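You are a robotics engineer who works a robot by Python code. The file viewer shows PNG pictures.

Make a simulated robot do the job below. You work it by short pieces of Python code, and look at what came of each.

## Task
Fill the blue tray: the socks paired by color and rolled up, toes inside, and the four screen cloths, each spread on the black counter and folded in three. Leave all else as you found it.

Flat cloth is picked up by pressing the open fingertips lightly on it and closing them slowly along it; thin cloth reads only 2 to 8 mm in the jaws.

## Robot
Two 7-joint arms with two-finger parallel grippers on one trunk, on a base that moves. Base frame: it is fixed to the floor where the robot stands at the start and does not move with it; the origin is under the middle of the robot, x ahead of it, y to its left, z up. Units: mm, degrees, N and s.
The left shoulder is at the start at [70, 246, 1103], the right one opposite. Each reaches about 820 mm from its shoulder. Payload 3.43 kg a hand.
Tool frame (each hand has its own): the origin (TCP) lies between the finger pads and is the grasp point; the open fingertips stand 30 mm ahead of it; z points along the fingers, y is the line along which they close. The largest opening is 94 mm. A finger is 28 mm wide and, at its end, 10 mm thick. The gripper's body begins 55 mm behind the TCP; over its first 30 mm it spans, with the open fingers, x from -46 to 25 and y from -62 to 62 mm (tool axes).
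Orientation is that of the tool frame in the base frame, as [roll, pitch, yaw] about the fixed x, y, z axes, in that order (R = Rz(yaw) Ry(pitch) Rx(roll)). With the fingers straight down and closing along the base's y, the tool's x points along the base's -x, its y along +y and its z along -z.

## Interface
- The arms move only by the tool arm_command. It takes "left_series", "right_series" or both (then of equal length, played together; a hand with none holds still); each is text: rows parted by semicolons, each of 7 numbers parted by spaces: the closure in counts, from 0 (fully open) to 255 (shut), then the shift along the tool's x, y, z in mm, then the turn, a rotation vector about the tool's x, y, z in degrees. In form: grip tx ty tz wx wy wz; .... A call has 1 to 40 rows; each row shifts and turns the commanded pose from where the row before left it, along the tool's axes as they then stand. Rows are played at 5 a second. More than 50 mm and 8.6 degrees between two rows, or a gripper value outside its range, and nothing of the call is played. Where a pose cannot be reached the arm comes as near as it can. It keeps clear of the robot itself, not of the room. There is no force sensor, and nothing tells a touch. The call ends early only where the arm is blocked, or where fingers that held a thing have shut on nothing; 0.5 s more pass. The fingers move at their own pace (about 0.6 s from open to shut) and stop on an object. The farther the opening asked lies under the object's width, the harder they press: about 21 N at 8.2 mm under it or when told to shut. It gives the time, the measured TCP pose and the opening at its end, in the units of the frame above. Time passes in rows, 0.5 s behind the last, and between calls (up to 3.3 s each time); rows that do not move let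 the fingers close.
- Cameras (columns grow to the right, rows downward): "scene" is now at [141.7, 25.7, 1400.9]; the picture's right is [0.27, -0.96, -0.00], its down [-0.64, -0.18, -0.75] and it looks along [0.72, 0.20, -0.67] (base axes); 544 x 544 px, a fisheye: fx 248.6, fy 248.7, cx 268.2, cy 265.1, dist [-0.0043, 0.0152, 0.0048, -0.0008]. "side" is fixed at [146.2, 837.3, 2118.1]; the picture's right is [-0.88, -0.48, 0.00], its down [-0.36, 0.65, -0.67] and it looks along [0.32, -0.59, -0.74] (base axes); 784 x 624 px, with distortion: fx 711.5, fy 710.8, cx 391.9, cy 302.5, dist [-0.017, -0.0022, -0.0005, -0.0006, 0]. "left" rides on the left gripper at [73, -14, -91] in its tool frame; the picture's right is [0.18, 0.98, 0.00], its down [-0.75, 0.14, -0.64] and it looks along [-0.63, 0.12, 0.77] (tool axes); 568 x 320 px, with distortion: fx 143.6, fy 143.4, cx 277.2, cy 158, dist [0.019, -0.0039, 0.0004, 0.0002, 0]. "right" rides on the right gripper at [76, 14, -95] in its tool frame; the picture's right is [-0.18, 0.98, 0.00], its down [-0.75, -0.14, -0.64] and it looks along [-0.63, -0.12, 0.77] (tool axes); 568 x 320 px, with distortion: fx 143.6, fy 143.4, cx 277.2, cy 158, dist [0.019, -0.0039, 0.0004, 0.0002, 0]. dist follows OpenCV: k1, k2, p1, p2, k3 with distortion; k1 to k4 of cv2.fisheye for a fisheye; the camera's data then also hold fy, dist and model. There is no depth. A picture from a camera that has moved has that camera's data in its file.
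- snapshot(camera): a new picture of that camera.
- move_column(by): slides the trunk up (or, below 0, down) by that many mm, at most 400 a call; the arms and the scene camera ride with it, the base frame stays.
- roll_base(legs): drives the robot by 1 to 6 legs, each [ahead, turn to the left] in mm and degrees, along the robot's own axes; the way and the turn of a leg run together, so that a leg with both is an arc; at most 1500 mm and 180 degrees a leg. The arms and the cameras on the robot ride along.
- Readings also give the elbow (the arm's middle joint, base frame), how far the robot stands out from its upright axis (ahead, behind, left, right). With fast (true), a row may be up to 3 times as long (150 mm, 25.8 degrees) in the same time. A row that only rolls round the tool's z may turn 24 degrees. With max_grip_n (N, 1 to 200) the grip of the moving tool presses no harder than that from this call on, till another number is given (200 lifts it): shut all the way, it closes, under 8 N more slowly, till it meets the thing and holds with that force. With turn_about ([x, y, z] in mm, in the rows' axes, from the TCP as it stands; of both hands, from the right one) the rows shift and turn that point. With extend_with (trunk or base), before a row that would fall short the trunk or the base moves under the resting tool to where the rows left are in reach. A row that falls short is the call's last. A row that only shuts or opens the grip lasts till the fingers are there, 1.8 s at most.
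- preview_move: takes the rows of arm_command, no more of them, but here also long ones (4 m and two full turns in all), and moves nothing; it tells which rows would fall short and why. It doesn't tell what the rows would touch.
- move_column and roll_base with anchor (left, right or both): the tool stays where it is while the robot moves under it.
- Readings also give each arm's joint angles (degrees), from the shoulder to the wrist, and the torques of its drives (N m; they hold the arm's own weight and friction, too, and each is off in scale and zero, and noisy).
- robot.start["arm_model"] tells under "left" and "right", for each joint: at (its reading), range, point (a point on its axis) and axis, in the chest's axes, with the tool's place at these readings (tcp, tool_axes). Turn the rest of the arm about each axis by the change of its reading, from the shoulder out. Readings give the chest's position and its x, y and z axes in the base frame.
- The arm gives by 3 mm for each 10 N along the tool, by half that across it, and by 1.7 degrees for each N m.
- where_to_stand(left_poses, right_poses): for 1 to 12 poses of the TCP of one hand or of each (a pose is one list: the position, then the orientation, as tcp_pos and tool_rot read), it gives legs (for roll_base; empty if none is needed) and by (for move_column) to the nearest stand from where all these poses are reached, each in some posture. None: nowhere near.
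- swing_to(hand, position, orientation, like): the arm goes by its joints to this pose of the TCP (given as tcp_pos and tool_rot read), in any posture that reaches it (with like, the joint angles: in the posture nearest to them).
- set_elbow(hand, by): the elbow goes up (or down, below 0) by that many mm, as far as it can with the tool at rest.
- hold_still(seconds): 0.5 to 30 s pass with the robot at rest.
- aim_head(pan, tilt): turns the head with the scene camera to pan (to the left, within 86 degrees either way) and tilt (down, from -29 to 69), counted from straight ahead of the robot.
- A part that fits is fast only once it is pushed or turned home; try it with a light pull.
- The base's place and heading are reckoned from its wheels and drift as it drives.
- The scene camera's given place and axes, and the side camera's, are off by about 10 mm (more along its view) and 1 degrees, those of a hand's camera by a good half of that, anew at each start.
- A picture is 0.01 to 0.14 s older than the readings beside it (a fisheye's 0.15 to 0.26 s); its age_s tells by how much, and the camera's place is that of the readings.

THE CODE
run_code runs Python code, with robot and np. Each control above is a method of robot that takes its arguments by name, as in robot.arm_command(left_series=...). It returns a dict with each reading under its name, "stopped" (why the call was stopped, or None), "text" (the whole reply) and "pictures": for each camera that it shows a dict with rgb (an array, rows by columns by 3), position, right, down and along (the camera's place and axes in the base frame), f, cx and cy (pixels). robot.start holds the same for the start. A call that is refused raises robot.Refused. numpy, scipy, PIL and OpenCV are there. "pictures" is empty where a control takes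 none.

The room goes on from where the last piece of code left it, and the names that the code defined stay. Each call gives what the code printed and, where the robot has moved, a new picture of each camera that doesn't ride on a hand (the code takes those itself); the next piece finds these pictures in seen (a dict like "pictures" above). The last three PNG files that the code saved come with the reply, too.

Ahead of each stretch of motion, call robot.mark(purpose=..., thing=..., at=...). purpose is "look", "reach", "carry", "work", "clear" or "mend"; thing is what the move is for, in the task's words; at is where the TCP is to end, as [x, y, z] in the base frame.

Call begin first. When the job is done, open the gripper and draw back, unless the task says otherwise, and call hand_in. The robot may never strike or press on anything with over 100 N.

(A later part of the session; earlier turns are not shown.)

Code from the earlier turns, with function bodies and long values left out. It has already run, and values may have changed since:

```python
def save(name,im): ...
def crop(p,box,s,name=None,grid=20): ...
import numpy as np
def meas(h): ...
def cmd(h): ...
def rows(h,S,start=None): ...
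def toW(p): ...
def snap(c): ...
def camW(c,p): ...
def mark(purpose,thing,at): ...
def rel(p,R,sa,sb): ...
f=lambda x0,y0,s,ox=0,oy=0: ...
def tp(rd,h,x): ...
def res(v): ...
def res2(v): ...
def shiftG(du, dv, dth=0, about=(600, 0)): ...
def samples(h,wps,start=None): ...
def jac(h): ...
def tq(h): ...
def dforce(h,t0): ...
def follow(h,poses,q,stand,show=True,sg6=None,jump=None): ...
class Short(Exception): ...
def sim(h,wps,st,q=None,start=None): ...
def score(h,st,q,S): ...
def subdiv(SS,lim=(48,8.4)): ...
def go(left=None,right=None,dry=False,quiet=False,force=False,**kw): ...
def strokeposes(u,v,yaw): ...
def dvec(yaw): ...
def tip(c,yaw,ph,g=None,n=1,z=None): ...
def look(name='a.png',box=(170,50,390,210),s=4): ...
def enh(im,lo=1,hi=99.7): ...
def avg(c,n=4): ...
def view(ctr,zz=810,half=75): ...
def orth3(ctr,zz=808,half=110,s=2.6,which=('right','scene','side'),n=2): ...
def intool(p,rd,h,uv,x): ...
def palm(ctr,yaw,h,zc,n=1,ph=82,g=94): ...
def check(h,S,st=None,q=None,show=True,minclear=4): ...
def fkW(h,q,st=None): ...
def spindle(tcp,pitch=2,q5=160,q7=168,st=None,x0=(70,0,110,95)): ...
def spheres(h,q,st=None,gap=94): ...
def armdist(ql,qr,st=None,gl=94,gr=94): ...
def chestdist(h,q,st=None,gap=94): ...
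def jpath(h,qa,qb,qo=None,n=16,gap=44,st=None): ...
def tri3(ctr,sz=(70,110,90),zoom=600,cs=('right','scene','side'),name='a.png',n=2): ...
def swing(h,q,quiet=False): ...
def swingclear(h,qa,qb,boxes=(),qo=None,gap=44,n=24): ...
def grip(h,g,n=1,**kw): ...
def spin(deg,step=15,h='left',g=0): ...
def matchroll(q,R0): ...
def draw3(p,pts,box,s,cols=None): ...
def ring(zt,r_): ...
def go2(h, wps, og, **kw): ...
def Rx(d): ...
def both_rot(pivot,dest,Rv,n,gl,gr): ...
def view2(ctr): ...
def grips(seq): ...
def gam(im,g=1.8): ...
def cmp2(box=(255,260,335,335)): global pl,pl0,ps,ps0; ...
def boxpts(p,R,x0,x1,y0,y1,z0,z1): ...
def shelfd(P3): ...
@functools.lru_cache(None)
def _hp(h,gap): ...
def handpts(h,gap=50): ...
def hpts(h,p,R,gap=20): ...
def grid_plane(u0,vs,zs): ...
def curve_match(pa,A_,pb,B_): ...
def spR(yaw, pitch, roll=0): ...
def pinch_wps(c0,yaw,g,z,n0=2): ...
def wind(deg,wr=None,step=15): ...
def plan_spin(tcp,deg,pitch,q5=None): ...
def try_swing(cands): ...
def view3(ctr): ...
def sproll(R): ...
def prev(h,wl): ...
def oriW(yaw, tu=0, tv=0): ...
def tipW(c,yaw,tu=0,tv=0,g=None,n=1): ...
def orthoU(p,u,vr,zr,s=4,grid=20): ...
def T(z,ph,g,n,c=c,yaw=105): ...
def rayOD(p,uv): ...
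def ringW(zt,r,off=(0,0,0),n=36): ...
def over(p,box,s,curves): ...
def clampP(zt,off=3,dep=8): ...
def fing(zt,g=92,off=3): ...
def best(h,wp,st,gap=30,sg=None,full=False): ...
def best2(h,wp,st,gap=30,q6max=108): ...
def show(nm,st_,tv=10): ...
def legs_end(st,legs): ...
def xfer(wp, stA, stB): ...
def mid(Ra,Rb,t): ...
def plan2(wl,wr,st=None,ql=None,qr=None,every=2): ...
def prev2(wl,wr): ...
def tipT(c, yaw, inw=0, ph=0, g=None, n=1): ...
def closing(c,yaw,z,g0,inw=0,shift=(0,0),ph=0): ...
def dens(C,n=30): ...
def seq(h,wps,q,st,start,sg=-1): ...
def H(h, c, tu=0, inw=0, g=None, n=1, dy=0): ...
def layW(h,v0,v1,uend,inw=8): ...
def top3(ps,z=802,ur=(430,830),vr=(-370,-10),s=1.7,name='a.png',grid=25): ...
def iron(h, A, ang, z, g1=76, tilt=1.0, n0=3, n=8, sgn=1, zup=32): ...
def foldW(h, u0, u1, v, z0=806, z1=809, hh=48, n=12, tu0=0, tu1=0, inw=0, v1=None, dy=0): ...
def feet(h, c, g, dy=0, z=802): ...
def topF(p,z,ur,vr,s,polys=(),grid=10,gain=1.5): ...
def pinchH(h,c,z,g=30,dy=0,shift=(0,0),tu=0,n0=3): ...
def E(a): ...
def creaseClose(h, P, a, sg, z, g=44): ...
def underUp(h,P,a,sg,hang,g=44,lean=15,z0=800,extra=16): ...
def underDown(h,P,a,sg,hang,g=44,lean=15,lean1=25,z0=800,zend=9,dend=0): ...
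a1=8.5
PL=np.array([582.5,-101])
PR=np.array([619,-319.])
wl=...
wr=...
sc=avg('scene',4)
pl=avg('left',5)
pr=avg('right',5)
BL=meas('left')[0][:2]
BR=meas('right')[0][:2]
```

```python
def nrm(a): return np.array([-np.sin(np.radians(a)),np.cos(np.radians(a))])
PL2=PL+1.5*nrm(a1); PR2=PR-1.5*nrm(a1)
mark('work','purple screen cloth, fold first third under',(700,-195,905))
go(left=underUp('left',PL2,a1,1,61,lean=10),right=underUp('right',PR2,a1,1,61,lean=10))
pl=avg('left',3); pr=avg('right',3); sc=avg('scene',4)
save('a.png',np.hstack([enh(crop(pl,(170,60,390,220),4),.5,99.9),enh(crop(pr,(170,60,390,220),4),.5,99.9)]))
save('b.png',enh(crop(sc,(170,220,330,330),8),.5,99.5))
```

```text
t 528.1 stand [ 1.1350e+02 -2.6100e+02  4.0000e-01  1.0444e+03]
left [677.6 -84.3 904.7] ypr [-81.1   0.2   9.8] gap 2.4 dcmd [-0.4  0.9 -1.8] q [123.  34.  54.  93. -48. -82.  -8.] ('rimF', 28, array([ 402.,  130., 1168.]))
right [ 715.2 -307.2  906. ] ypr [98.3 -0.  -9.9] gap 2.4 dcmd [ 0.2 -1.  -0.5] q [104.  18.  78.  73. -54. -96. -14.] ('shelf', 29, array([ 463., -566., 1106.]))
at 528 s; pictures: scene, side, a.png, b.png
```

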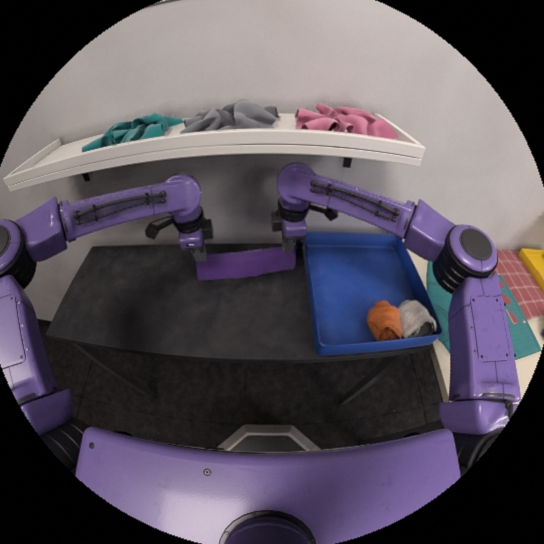

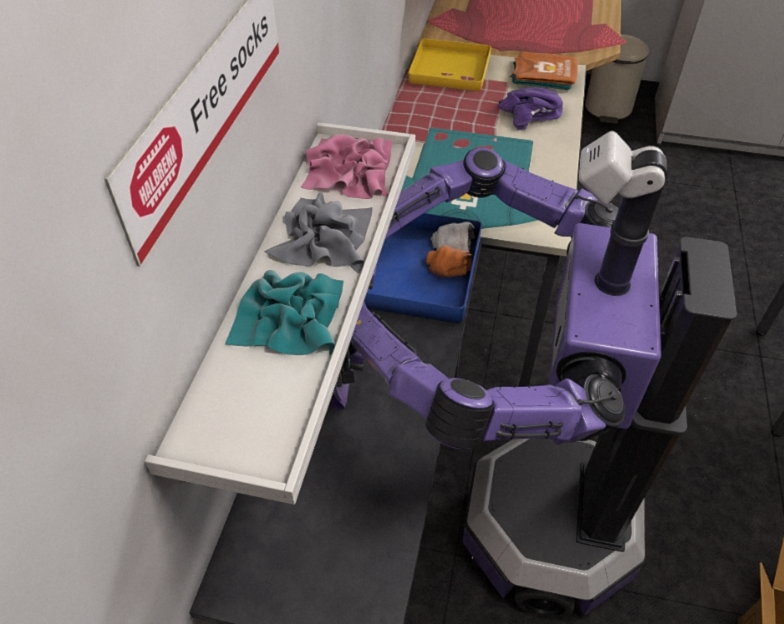

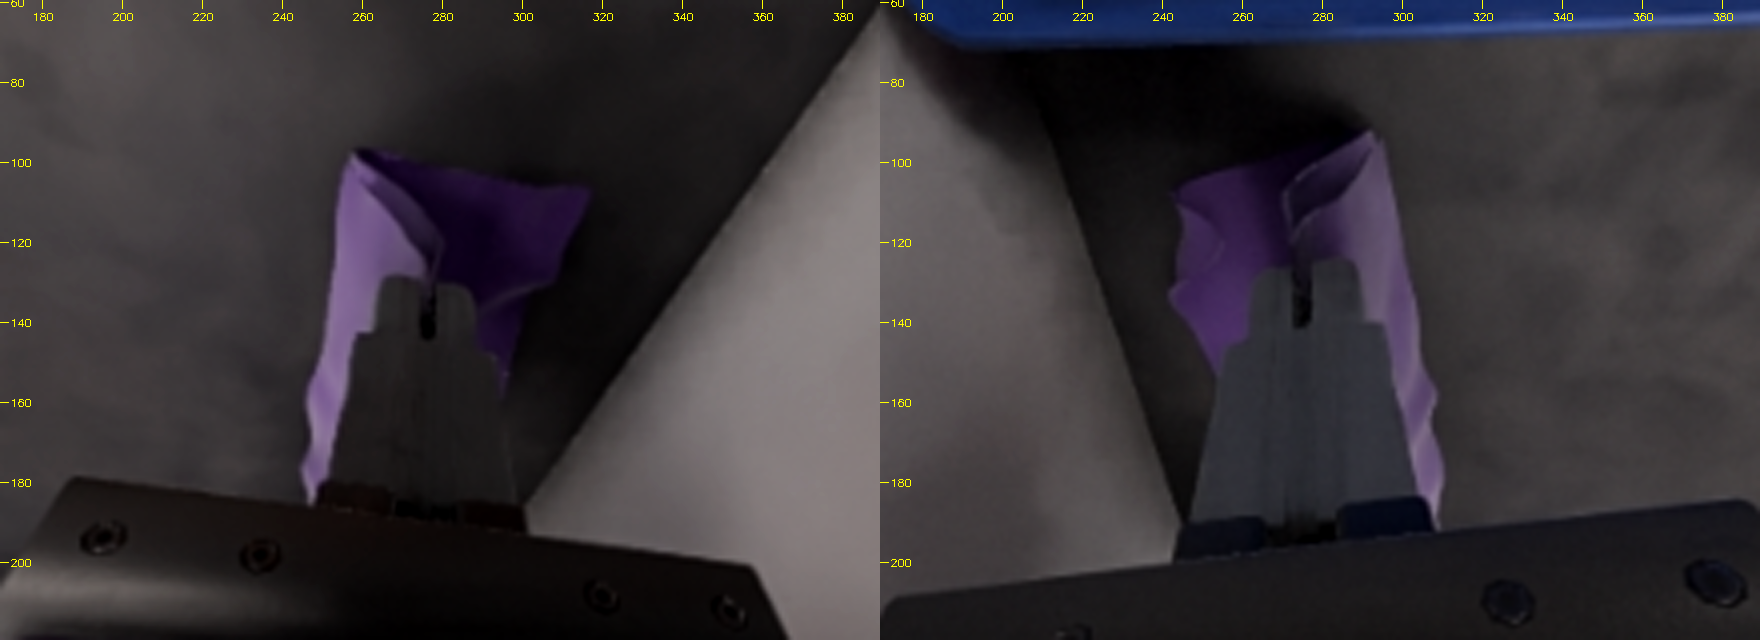

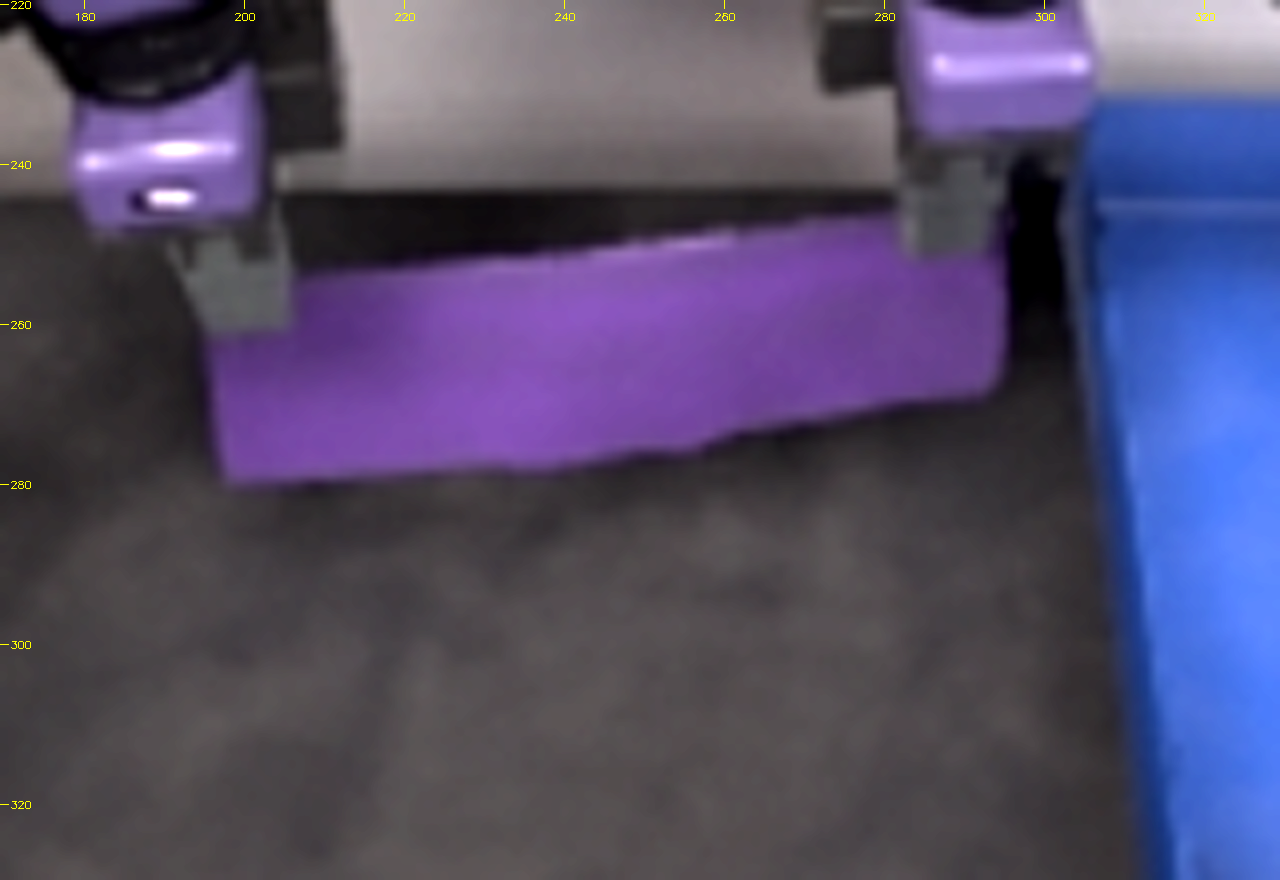

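```python
def underDown(h,P,a,sg,hang,g=44,lean=10,lean1=15,z0=800,zend=9,dend=0):
    e=sg*E(a); B=np.array(P,float)+e*(g/2-1); W=lambda d,z,t,n:H(h,(*(B+e*d),z0+z),sg*t,0,0,n,a)
    return [W(hang+7,hang+3,lean,3),W(.75*hang,.83*hang,lean,3),W(.36*hang+dend*.4,.5*hang,(lean+lean1)/2,3),W(dend,zend,lean1,4)]
mark('work','purple screen cloth, fold first third under',(603,-210,838))
go(left=underDown('left',PL2,a1,1,61,dend=-12,zend=10),right=underDown('right',PR2,a1,1,61,dend=-12,zend=9))
pl=avg('left',3); pr=avg('right',3); sc=avg('scene',4)
save('a.png',np.hstack([enh(crop(pl,(210,70,430,230),4),.5,99.9),enh(crop(pr,(130,70,350,230),4),.5,99.9)]))
save('b.png',enh(crop(sc,(170,220,330,330),8),.5,99.5))
```

```text
t 531.5 stand [ 1.136e+02 -2.611e+02  4.000e-01  1.045e+03]
left [582.9 -99.1 837.8] ypr [-81.1   0.1  14.8] gap 2.4 dcmd [-0.6  0.3 -1.2] q [127.  39.  46. 120. -70. -69.  11.] ('top', 76, array([ 383.,  153., 1172.]))
right [ 620.7 -321.2  837. ] ypr [ 98.3  -0.1 -14.7] gap 2.4 dcmd [ 0.2 -0.9 -1. ] q [103.  31.  72. 105. -72. -84.   2.] ('trayL', 19, array([ 444., -629., 1094.]))
at 532 s; pictures: scene, side, a.png, b.png
```

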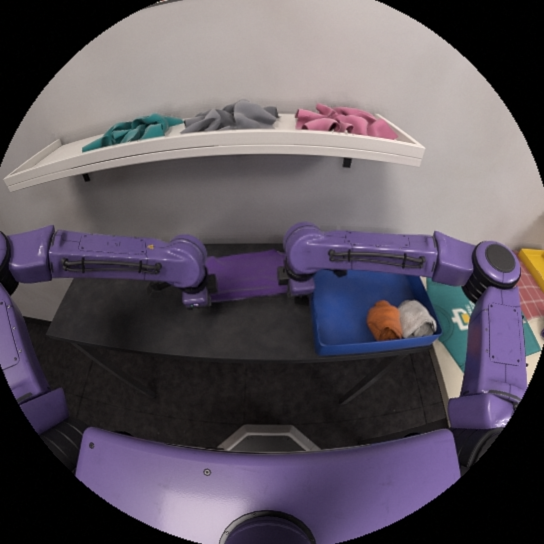

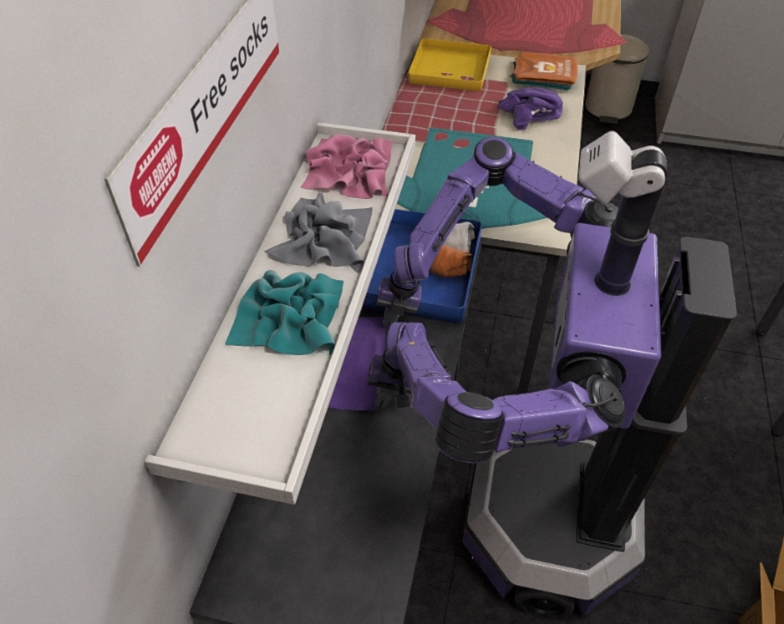

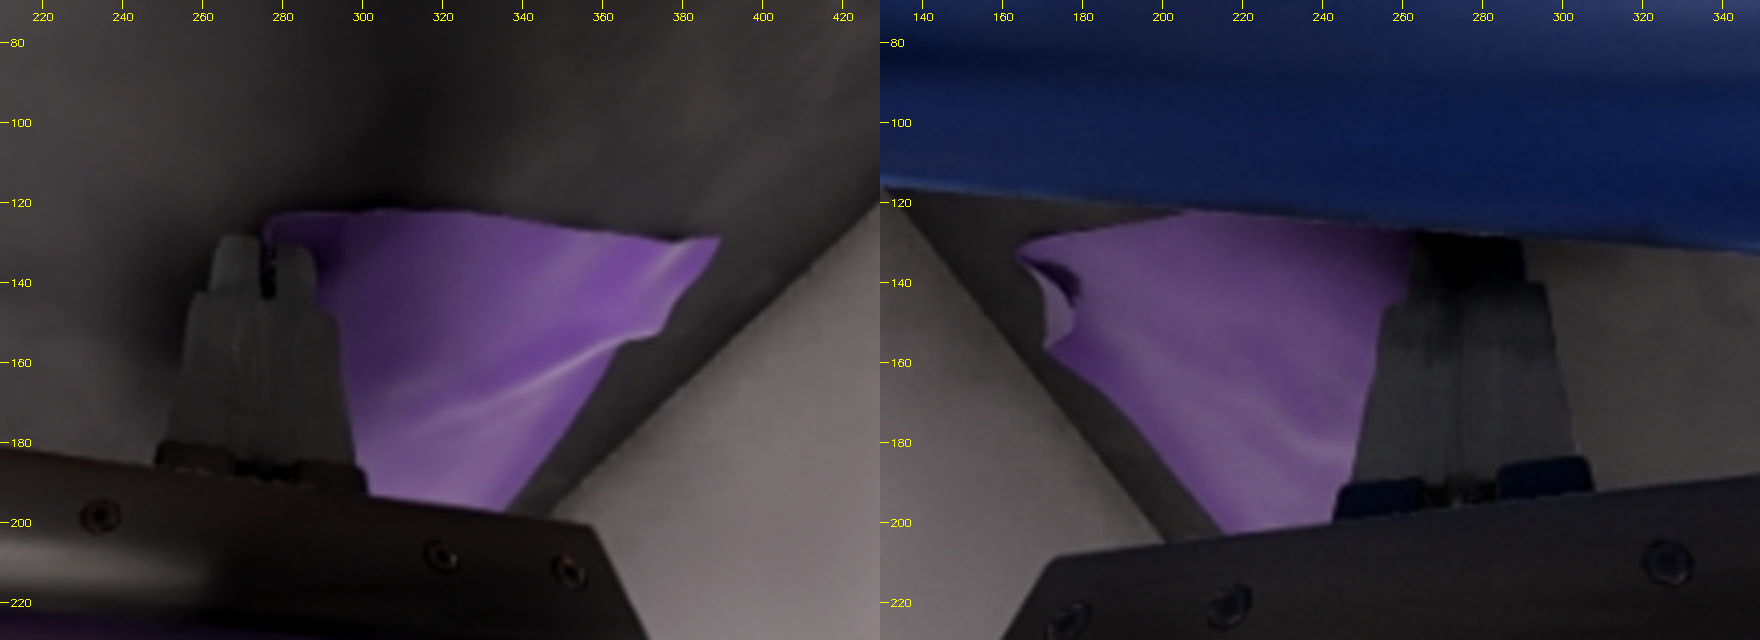

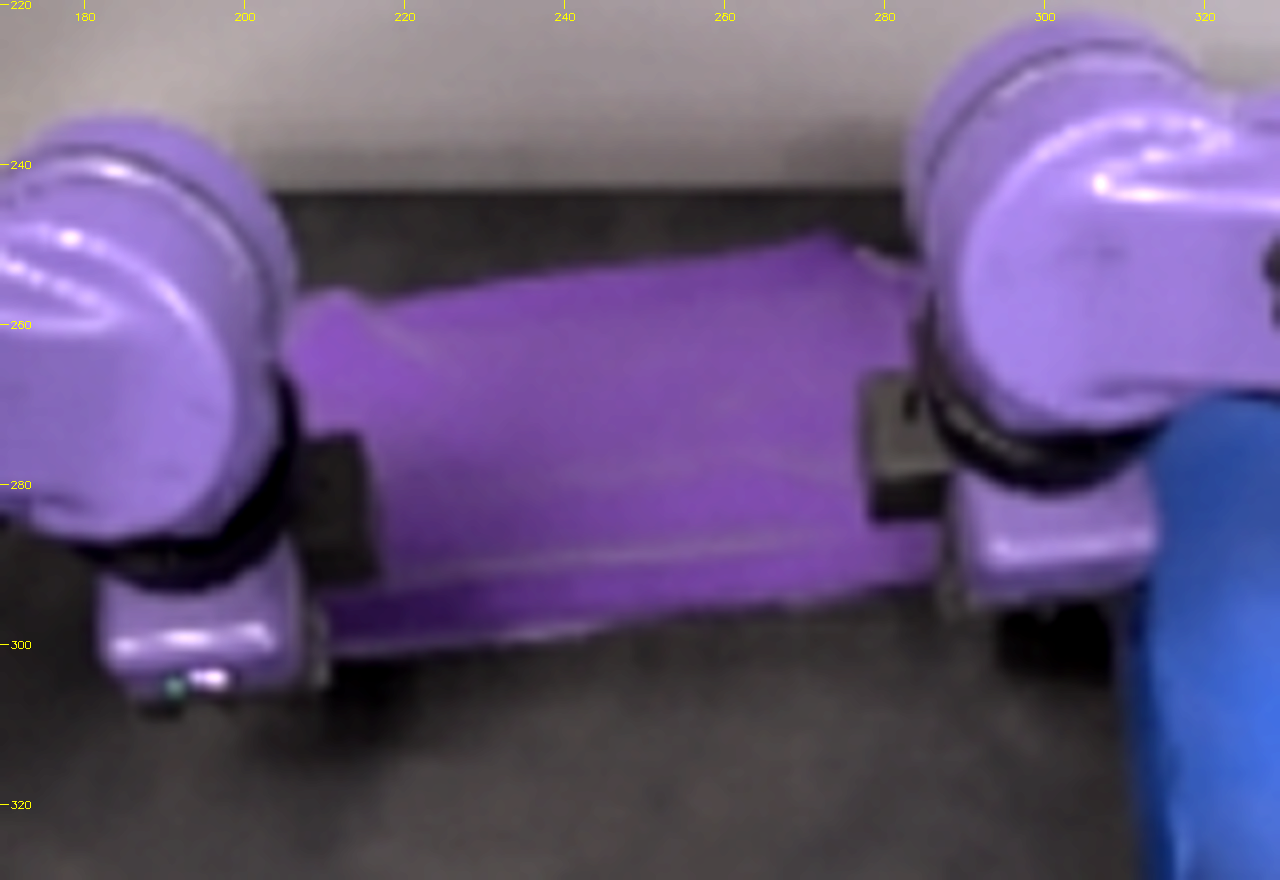

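```python
def tipnow(h):
    p,R=cmd(h); return p+30*R[:,2]
def letgo(h,a,sg,lean=15,g=30):
    t=tipnow(h); e=sg*E(a)
    return [H(h,(*(t[:2]-e*6),t[2]+1.5),sg*lean*.8,0,16,2,a),H(h,(*(t[:2]-e*20),t[2]+3),sg*lean*.5,0,g,3,a),H(h,(*(t[:2]-e*18),t[2]+30),0,0,g+6,2,a)]
QL=np.array([669,-87.]); QR=np.array([708,-305.])
wl=letgo('left',a1,1)+[H('left',(620,-93,845),0,0,44,2,a1),H('left',(*QL,828),0,0,44,3,a1)]
wr=letgo('right',a1,1)+[H('right',(658,-312,845),0,0,44,2,a1),H('right',(*QR,828),0,0,44,3,a1)]
mark('reach','purple screen cloth, second crease',(688,-196,858))
go(left=wl,right=wr)
pl=avg('left',3); pr=avg('right',3); sc=avg('scene',4)
save('a.png',np.hstack([topF(pl,802,(540,820),(-170,-30),3.5,feet('left',QL,44,a1)),topF(sc,802,(540,820),(-370,-130),3.5),topF(pr,802,(540,820),(-370,-230),3.5,feet('right',QR,44,a1))]))
save('b.png',np.hstack([enh(crop(pl,(170,60,390,220),4),.5,99.9),enh(crop(pr,(170,60,390,220),4),.5,99.9)]))
```

```text
t 534.7 stand [ 1.134e+02 -2.610e+02  4.000e-01  1.045e+03]
left [668.2 -86.5 856.6] ypr [-81.1  -0.2  -0.1] gap 43.5 dcmd [-0.8  0.5 -1.4] q [116.  31.  54.  88. -41. -84. -12.] ('rimF', 56, array([ 421.,  118., 1145.]))
right [ 707.9 -306.   856.8] ypr [98.1 -0.1  0.3] gap 44.3 dcmd [-0.1 -1.  -1.2] q [  99.   13.   76.   64.  -46. -100.  -18.] ('trayL', 32, array([ 471., -541., 1082.]))
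at 535 s; pictures: scene, side, a.png, b.png
```

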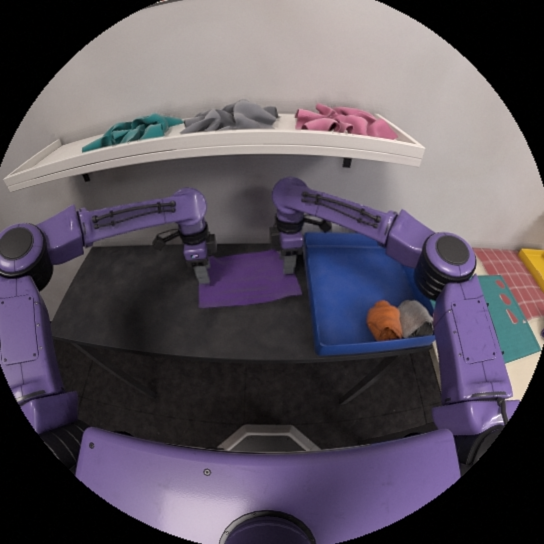

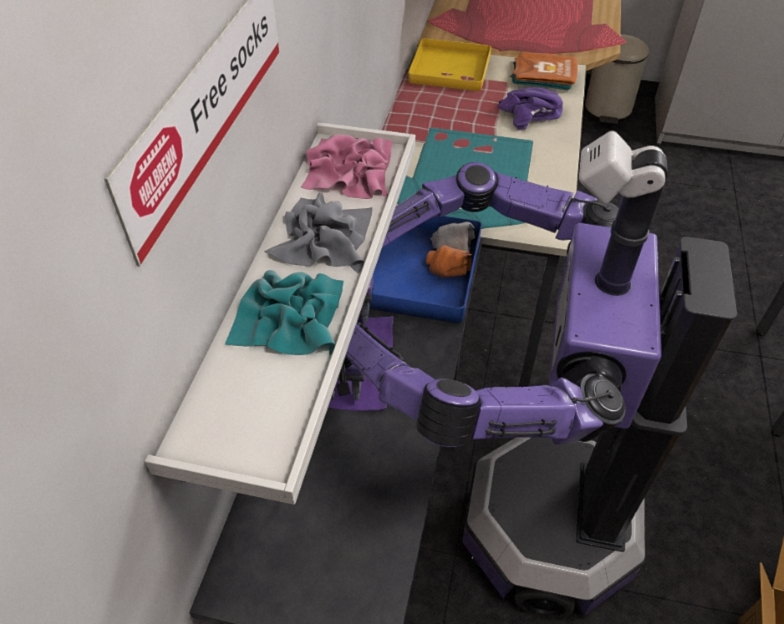

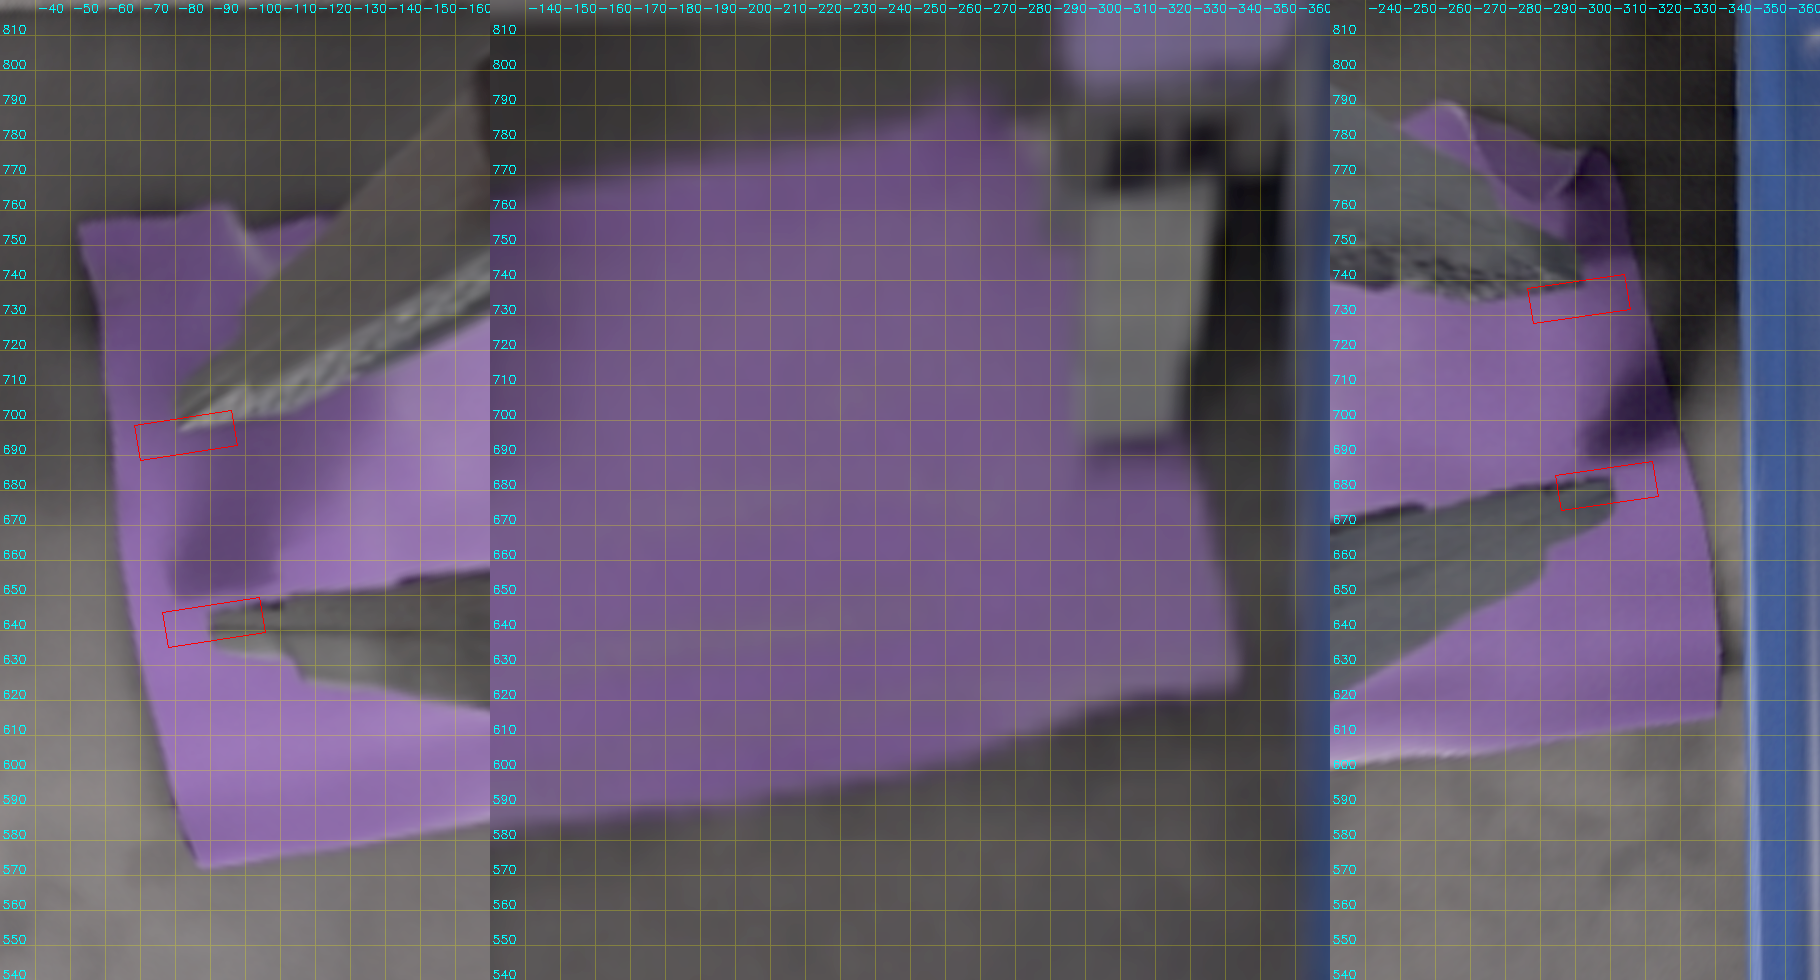

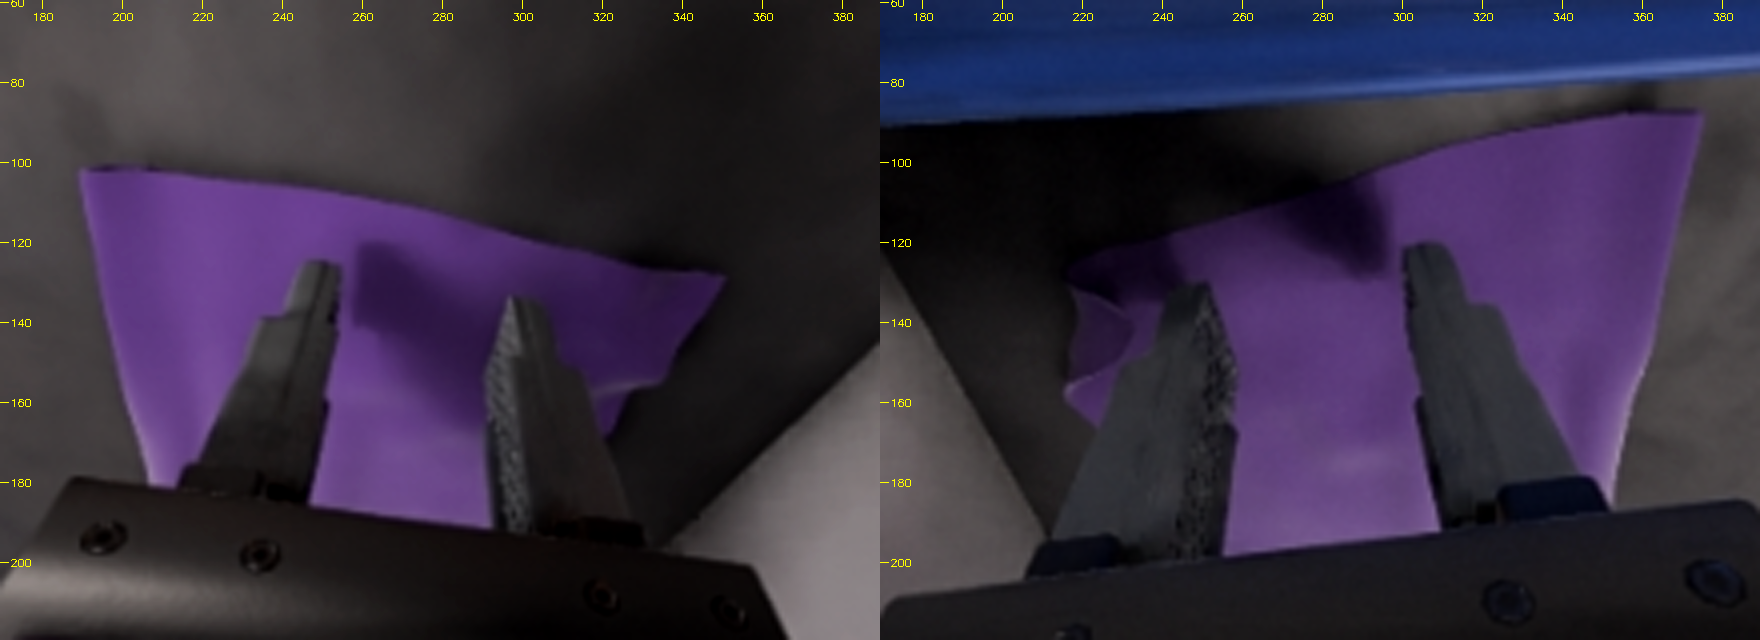

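```python
def creaseClose(h,P,a,sg,z,g=44,tu=0):
    e=sg*E(a); P=np.array(P,float)
    return [H(h,(*(P+e*(g-14)/2),z+.3),tu,0,14,7,a),H(h,(*(P+e*(g/2-3)),z+.8),tu,0,0,1,a),H(h,(*(P+e*(g/2-1)),z+1.2),tu,0,0,1,a),H(h,(*(P+e*(g/2-1)),z+2.2),tu,0,0,2,a)]
def arcW(h,P,a,sg,pts,g=44,z0=800,spread=1.5):
    e=sg*E(a); B=np.array(P,float)+e*(g/2-1)+nrm(a)*spread*(1 if h=='left' else -1)
    return [H(h,(*(B+e*d),z0+z),sg*t,0,0,n,a) for d,z,t,n in pts]
UP2=[(5,30,2,3),(25,60,4,3),(50,76,5,2),(70,81,5,3)]
DN2=[(66,70,6,2),(52,57,8,2),(25,35,10,3),(-6,11,12,4)]
QL=np.array([667,-86.]); QR=np.array([708,-304.]); g2=46
dl=[H('left',(*QL,806),-1.8,0,g2,3,a1),H('left',(*QL,800.3),-1.8,0,g2,3,a1)]; dr=[H('right',(*QR,806),-1.8,0,g2,3,a1),H('right',(*QR,800.7),-1.8,0,g2,3,a1)]
cl=creaseClose('left',QL,a1,-1,800.3,g2,-1.8); cr=creaseClose('right',QR,a1,-1,800.7,g2,-1.8)
_=plan2(dl+cl+arcW('left',QL,a1,-1,UP2+DN2,g2),dr+cr+arcW('right',QR,a1,-1,UP2+DN2,g2),every=3)
```

```text
0 [669. -87. 851.] (array([115,  32,  54,  87, -41, -85, -13]), ('rimF', 61)) | [ 708. -305.  851.] (array([  98,   12,   76,   63,  -46, -100,  -18]), ('trayL', 33)) 106
3 [668. -86. 833.] (array([114,  30,  53,  86, -41, -82, -15]), ('rimF', 70)) | [ 709. -304.  833.] (array([ 97,  11,  74,  61, -46, -99, -20]), ('trayL', 34)) 106
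6 [667. -86. 830.] (array([114,  30,  52,  86, -41, -82, -15]), ('rimF', 72)) | [ 708. -304.  831.] (array([ 97,  11,  74,  61, -46, -98, -20]), ('trayL', 34)) 106
9 [661. -87. 830.] (array([114,  31,  53,  88, -42, -82, -13]), ('rimF', 74)) | [ 702. -305.  831.] (array([ 96,  12,  75,  64, -47, -98, -19]), ('trayL', 34)) 106
12 [652. -88. 831.] (array([113,  33,  54,  90, -44, -83, -11]), ('rimF', 78)) | [ 693. -306.  831.] (array([ 96,  14,  77,  67, -48, -99, -16]), ('trayL', 34)) 106
15 [646. -89. 832.] (array([113,  34,  55,  92, -45, -83, -10]), ('rimF', 80)) | [ 687. -307.  832.] (array([  95,   16,   78,   70,  -49, -100,  -15]), ('trayL', 34)) 106
18 [644. -89. 849.] (array([115,  35,  57,  93, -43, -86,  -9]), ('rimF', 69)) | [ 685. -308.  849.] (array([  97,   16,   78,   71,  -47, -101,  -14]), ('trayL', 32)) 108
21 [630. -90. 880.] (array([119,  36,  57,  95, -38, -90,  -7]), ('rimF', 48)) | [ 672. -311.  880.] (array([ 102,   17,   76,   73,  -41, -104,  -12]), ('trayL', 30)) 109
24 [598. -95. 906.] (array([124,  39,  57, 101, -34, -94,  -3]), ('shelf', 28)) | [ 640. -316.  906.] (array([ 106,   21,   76,   82,  -36, -107,   -7]), ('shelf', 28)) 109
27 [578. -98. 911.] (array([127,  39,  55, 106, -33, -92,  -1]), ('rimF', 24)) | [ 620. -319.  911.] (array([ 109,   24,   75,   87,  -35, -105,   -5]), ('shelf', 23)) 109
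30 [589. -96. 894.] (array([123,  38,  56, 102, -33, -92,  -3]), ('shelf', 41)) | [ 631. -317.  894.] (array([ 106,   21,   75,   83,  -35, -106,   -6]), ('trayL', 25)) 109
33 [616. -92. 872.] (array([117,  35,  57,  94, -32, -94,  -7]), ('rimF', 56)) | [ 658. -313.  872.] (array([ 101,   16,   76,   72,  -35, -109,  -10]), ('trayL', 27)) 109
36 [644. -88. 850.] (array([113,  32,  56,  84, -31, -94, -12]), ('rimF', 65)) | [ 685. -309.  850.] (array([  97,   10,   76,   59,  -34, -111,  -16]), ('trayL', 32)) 109
38 [657. -86. 840.] (array([110,  29,  56,  79, -29, -95, -15]), ('rimF', 68)) | [ 699. -307.  840.] (array([  95,    6,   76,   50,  -34, -113,  -18]), ('wall', 33)) 109
at 535 s; pictures: none, as the robot has not moved
```

```python
mark('work','purple screen cloth, pinch second crease',(666,-198,831))
go(left=dl+cl,right=dr+cr)
pl=avg('left',3); pr=avg('right',3); sc=avg('scene',4)
BL=meas('left')[0][:2]; BR=meas('right')[0][:2]
save('a.png',np.hstack([topF(pl,802,(540,820),(-170,-30),3.5,feet('left',BL,2,a1)),topF(sc,802,(540,820),(-370,-130),3.5),topF(pr,802,(540,820),(-370,-230),3.5,feet('right',BR,2,a1))]))
save('b.png',np.hstack([enh(crop(pl,(170,60,390,220),4),.5,99.9),enh(crop(pr,(170,60,390,220),4),.5,99.9)]))
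```

```text
t 539.1 stand [ 1.1340e+02 -2.6100e+02  4.0000e-01  1.0447e+03]
left [645.7 -88.1 831.6] ypr [-81.1   0.1  -2.1] gap 2.4 dcmd [-0.5  1.  -0.9] q [116.  33.  51.  92. -42. -81. -12.] ('rimF', 76, array([ 419.,  124., 1141.]))
right [ 687.4 -308.1  832.6] ypr [98.3 -0.1  1.6] gap 3.2 dcmd [ 0.2 -1.  -0.3] q [ 97.  15.  75.  70. -48. -98. -16.] ('trayL', 33, array([ 471., -554., 1074.]))
at 539 s; pictures: scene, side, a.png, b.png
```

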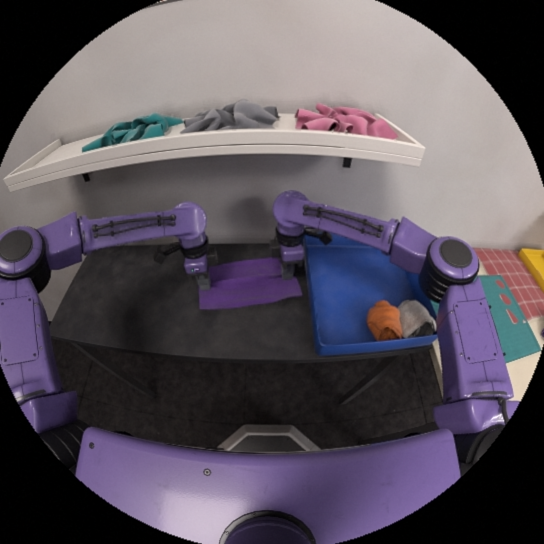

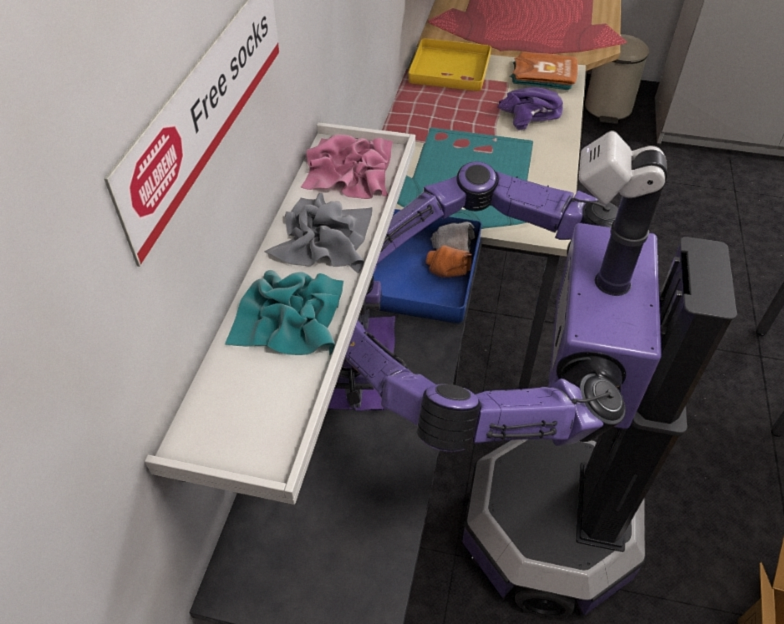

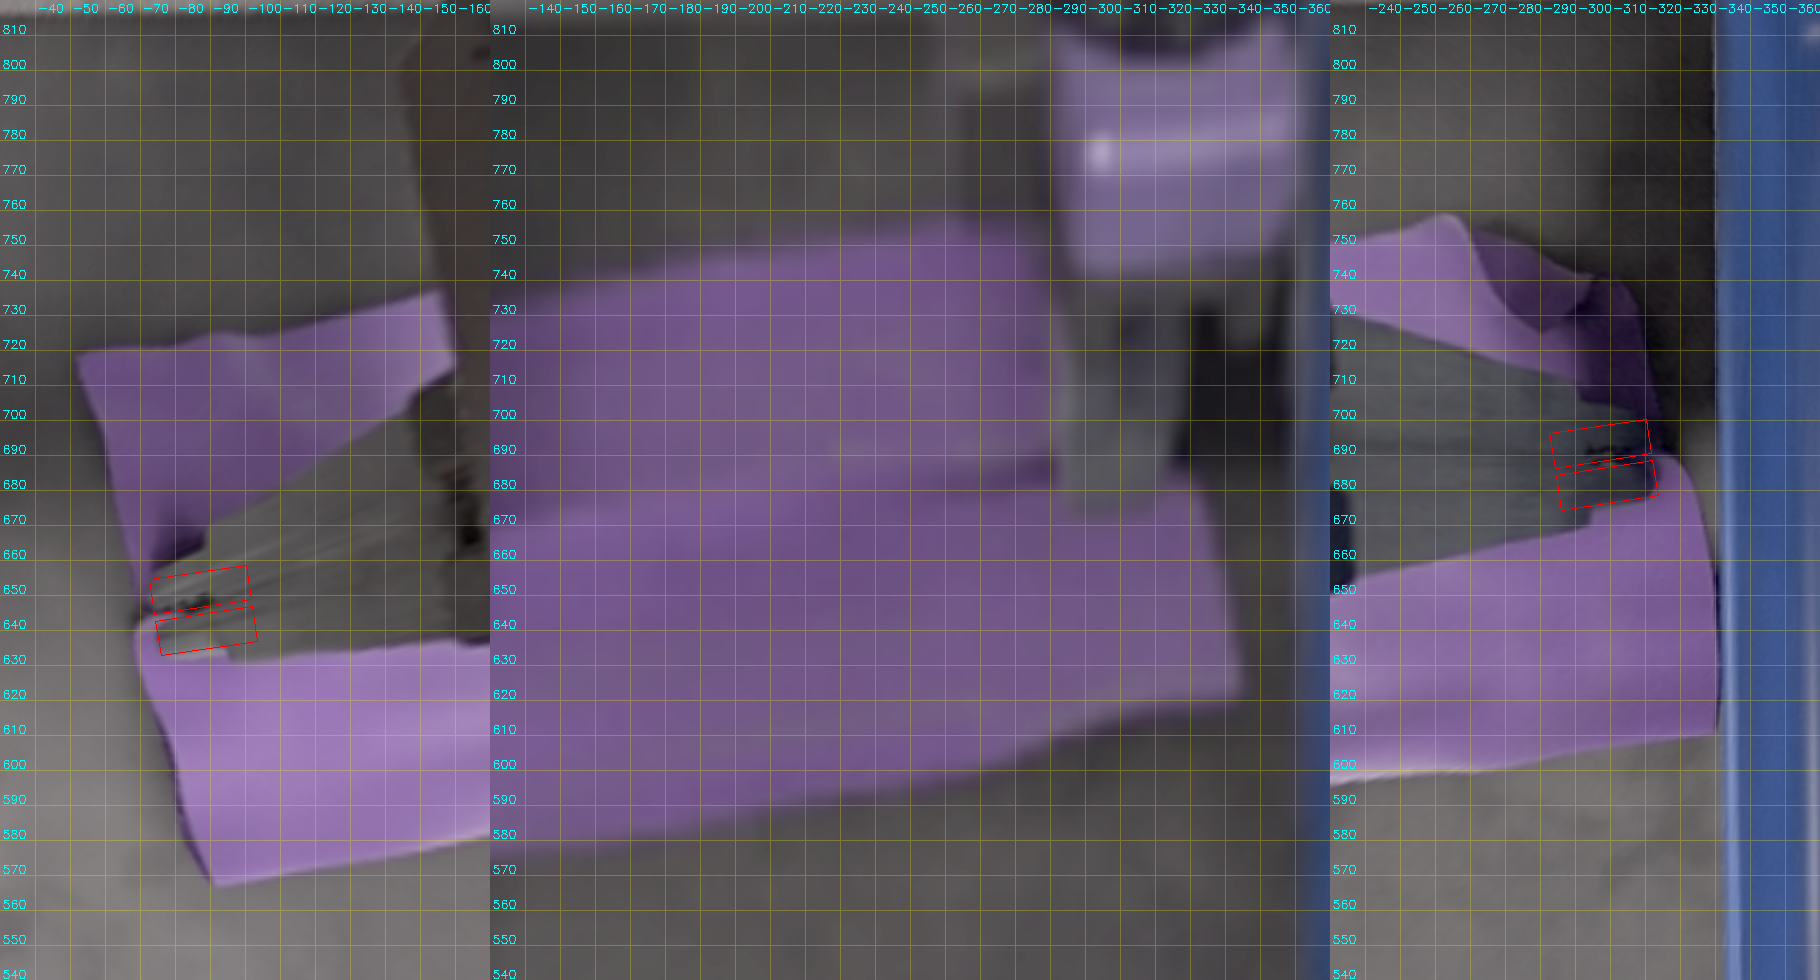

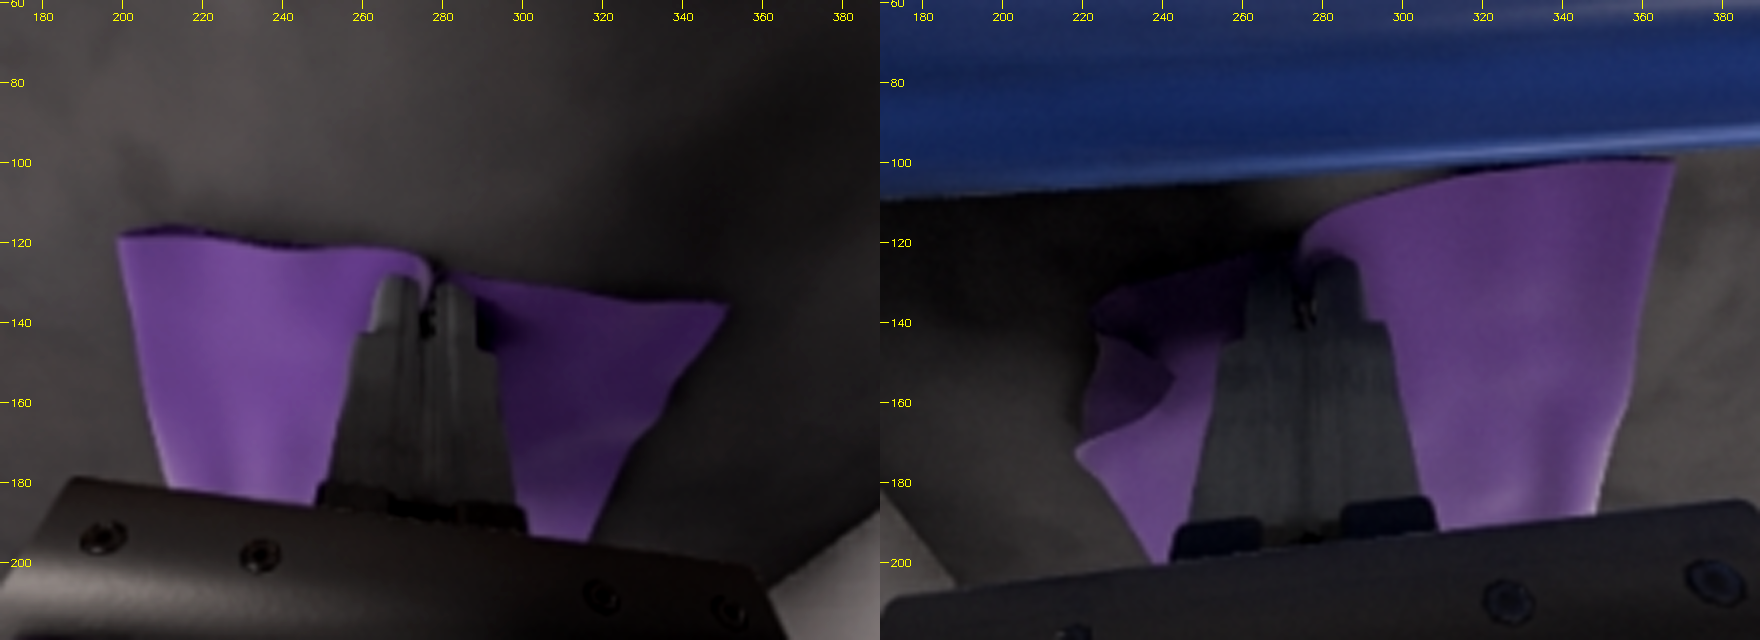

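```python
UP2=[(5,32,2,3),(22,60,4,3),(48,80,5,2),(72,87,5,3)]
mark('work','purple screen cloth, fold last third under',(600,-208,916))
go(left=arcW('left',QL,a1,-1,UP2[:2],g2),right=arcW('right',QR,a1,-1,UP2[:2],g2))
pl=avg('left',4); pr=avg('right',4); sc=avg('scene',4)
save('a.png',np.hstack([enh(crop(pl,(200,70,360,190),5.5),.5,99.9),enh(crop(pr,(200,70,360,190),5.5),.5,99.9)]))
save('b.png',enh(crop(sc,(170,220,330,330),8),.5,99.5))
```

```text
t 540.8 stand [ 1.1350e+02 -2.6100e+02  4.0000e-01  1.0447e+03]
left [624.8 -89.8 889.2] ypr [-81.   -0.1  -4. ] gap 2.4 dcmd [-0.6  0.9 -0.7] q [123.  35.  53.  96. -34. -89.  -8.] ('rimF', 40, array([ 401.,  133., 1168.]))
right [ 666.7 -312.3  888.9] ypr [98.2 -0.2  3.9] gap 2.4 dcmd [-0.1 -0.6 -1. ] q [ 104.   18.   76.   74.  -39. -105.  -10.] ('trayL', 29, array([ 464., -566., 1105.]))
at 541 s; pictures: scene, side, a.png, b.png
```

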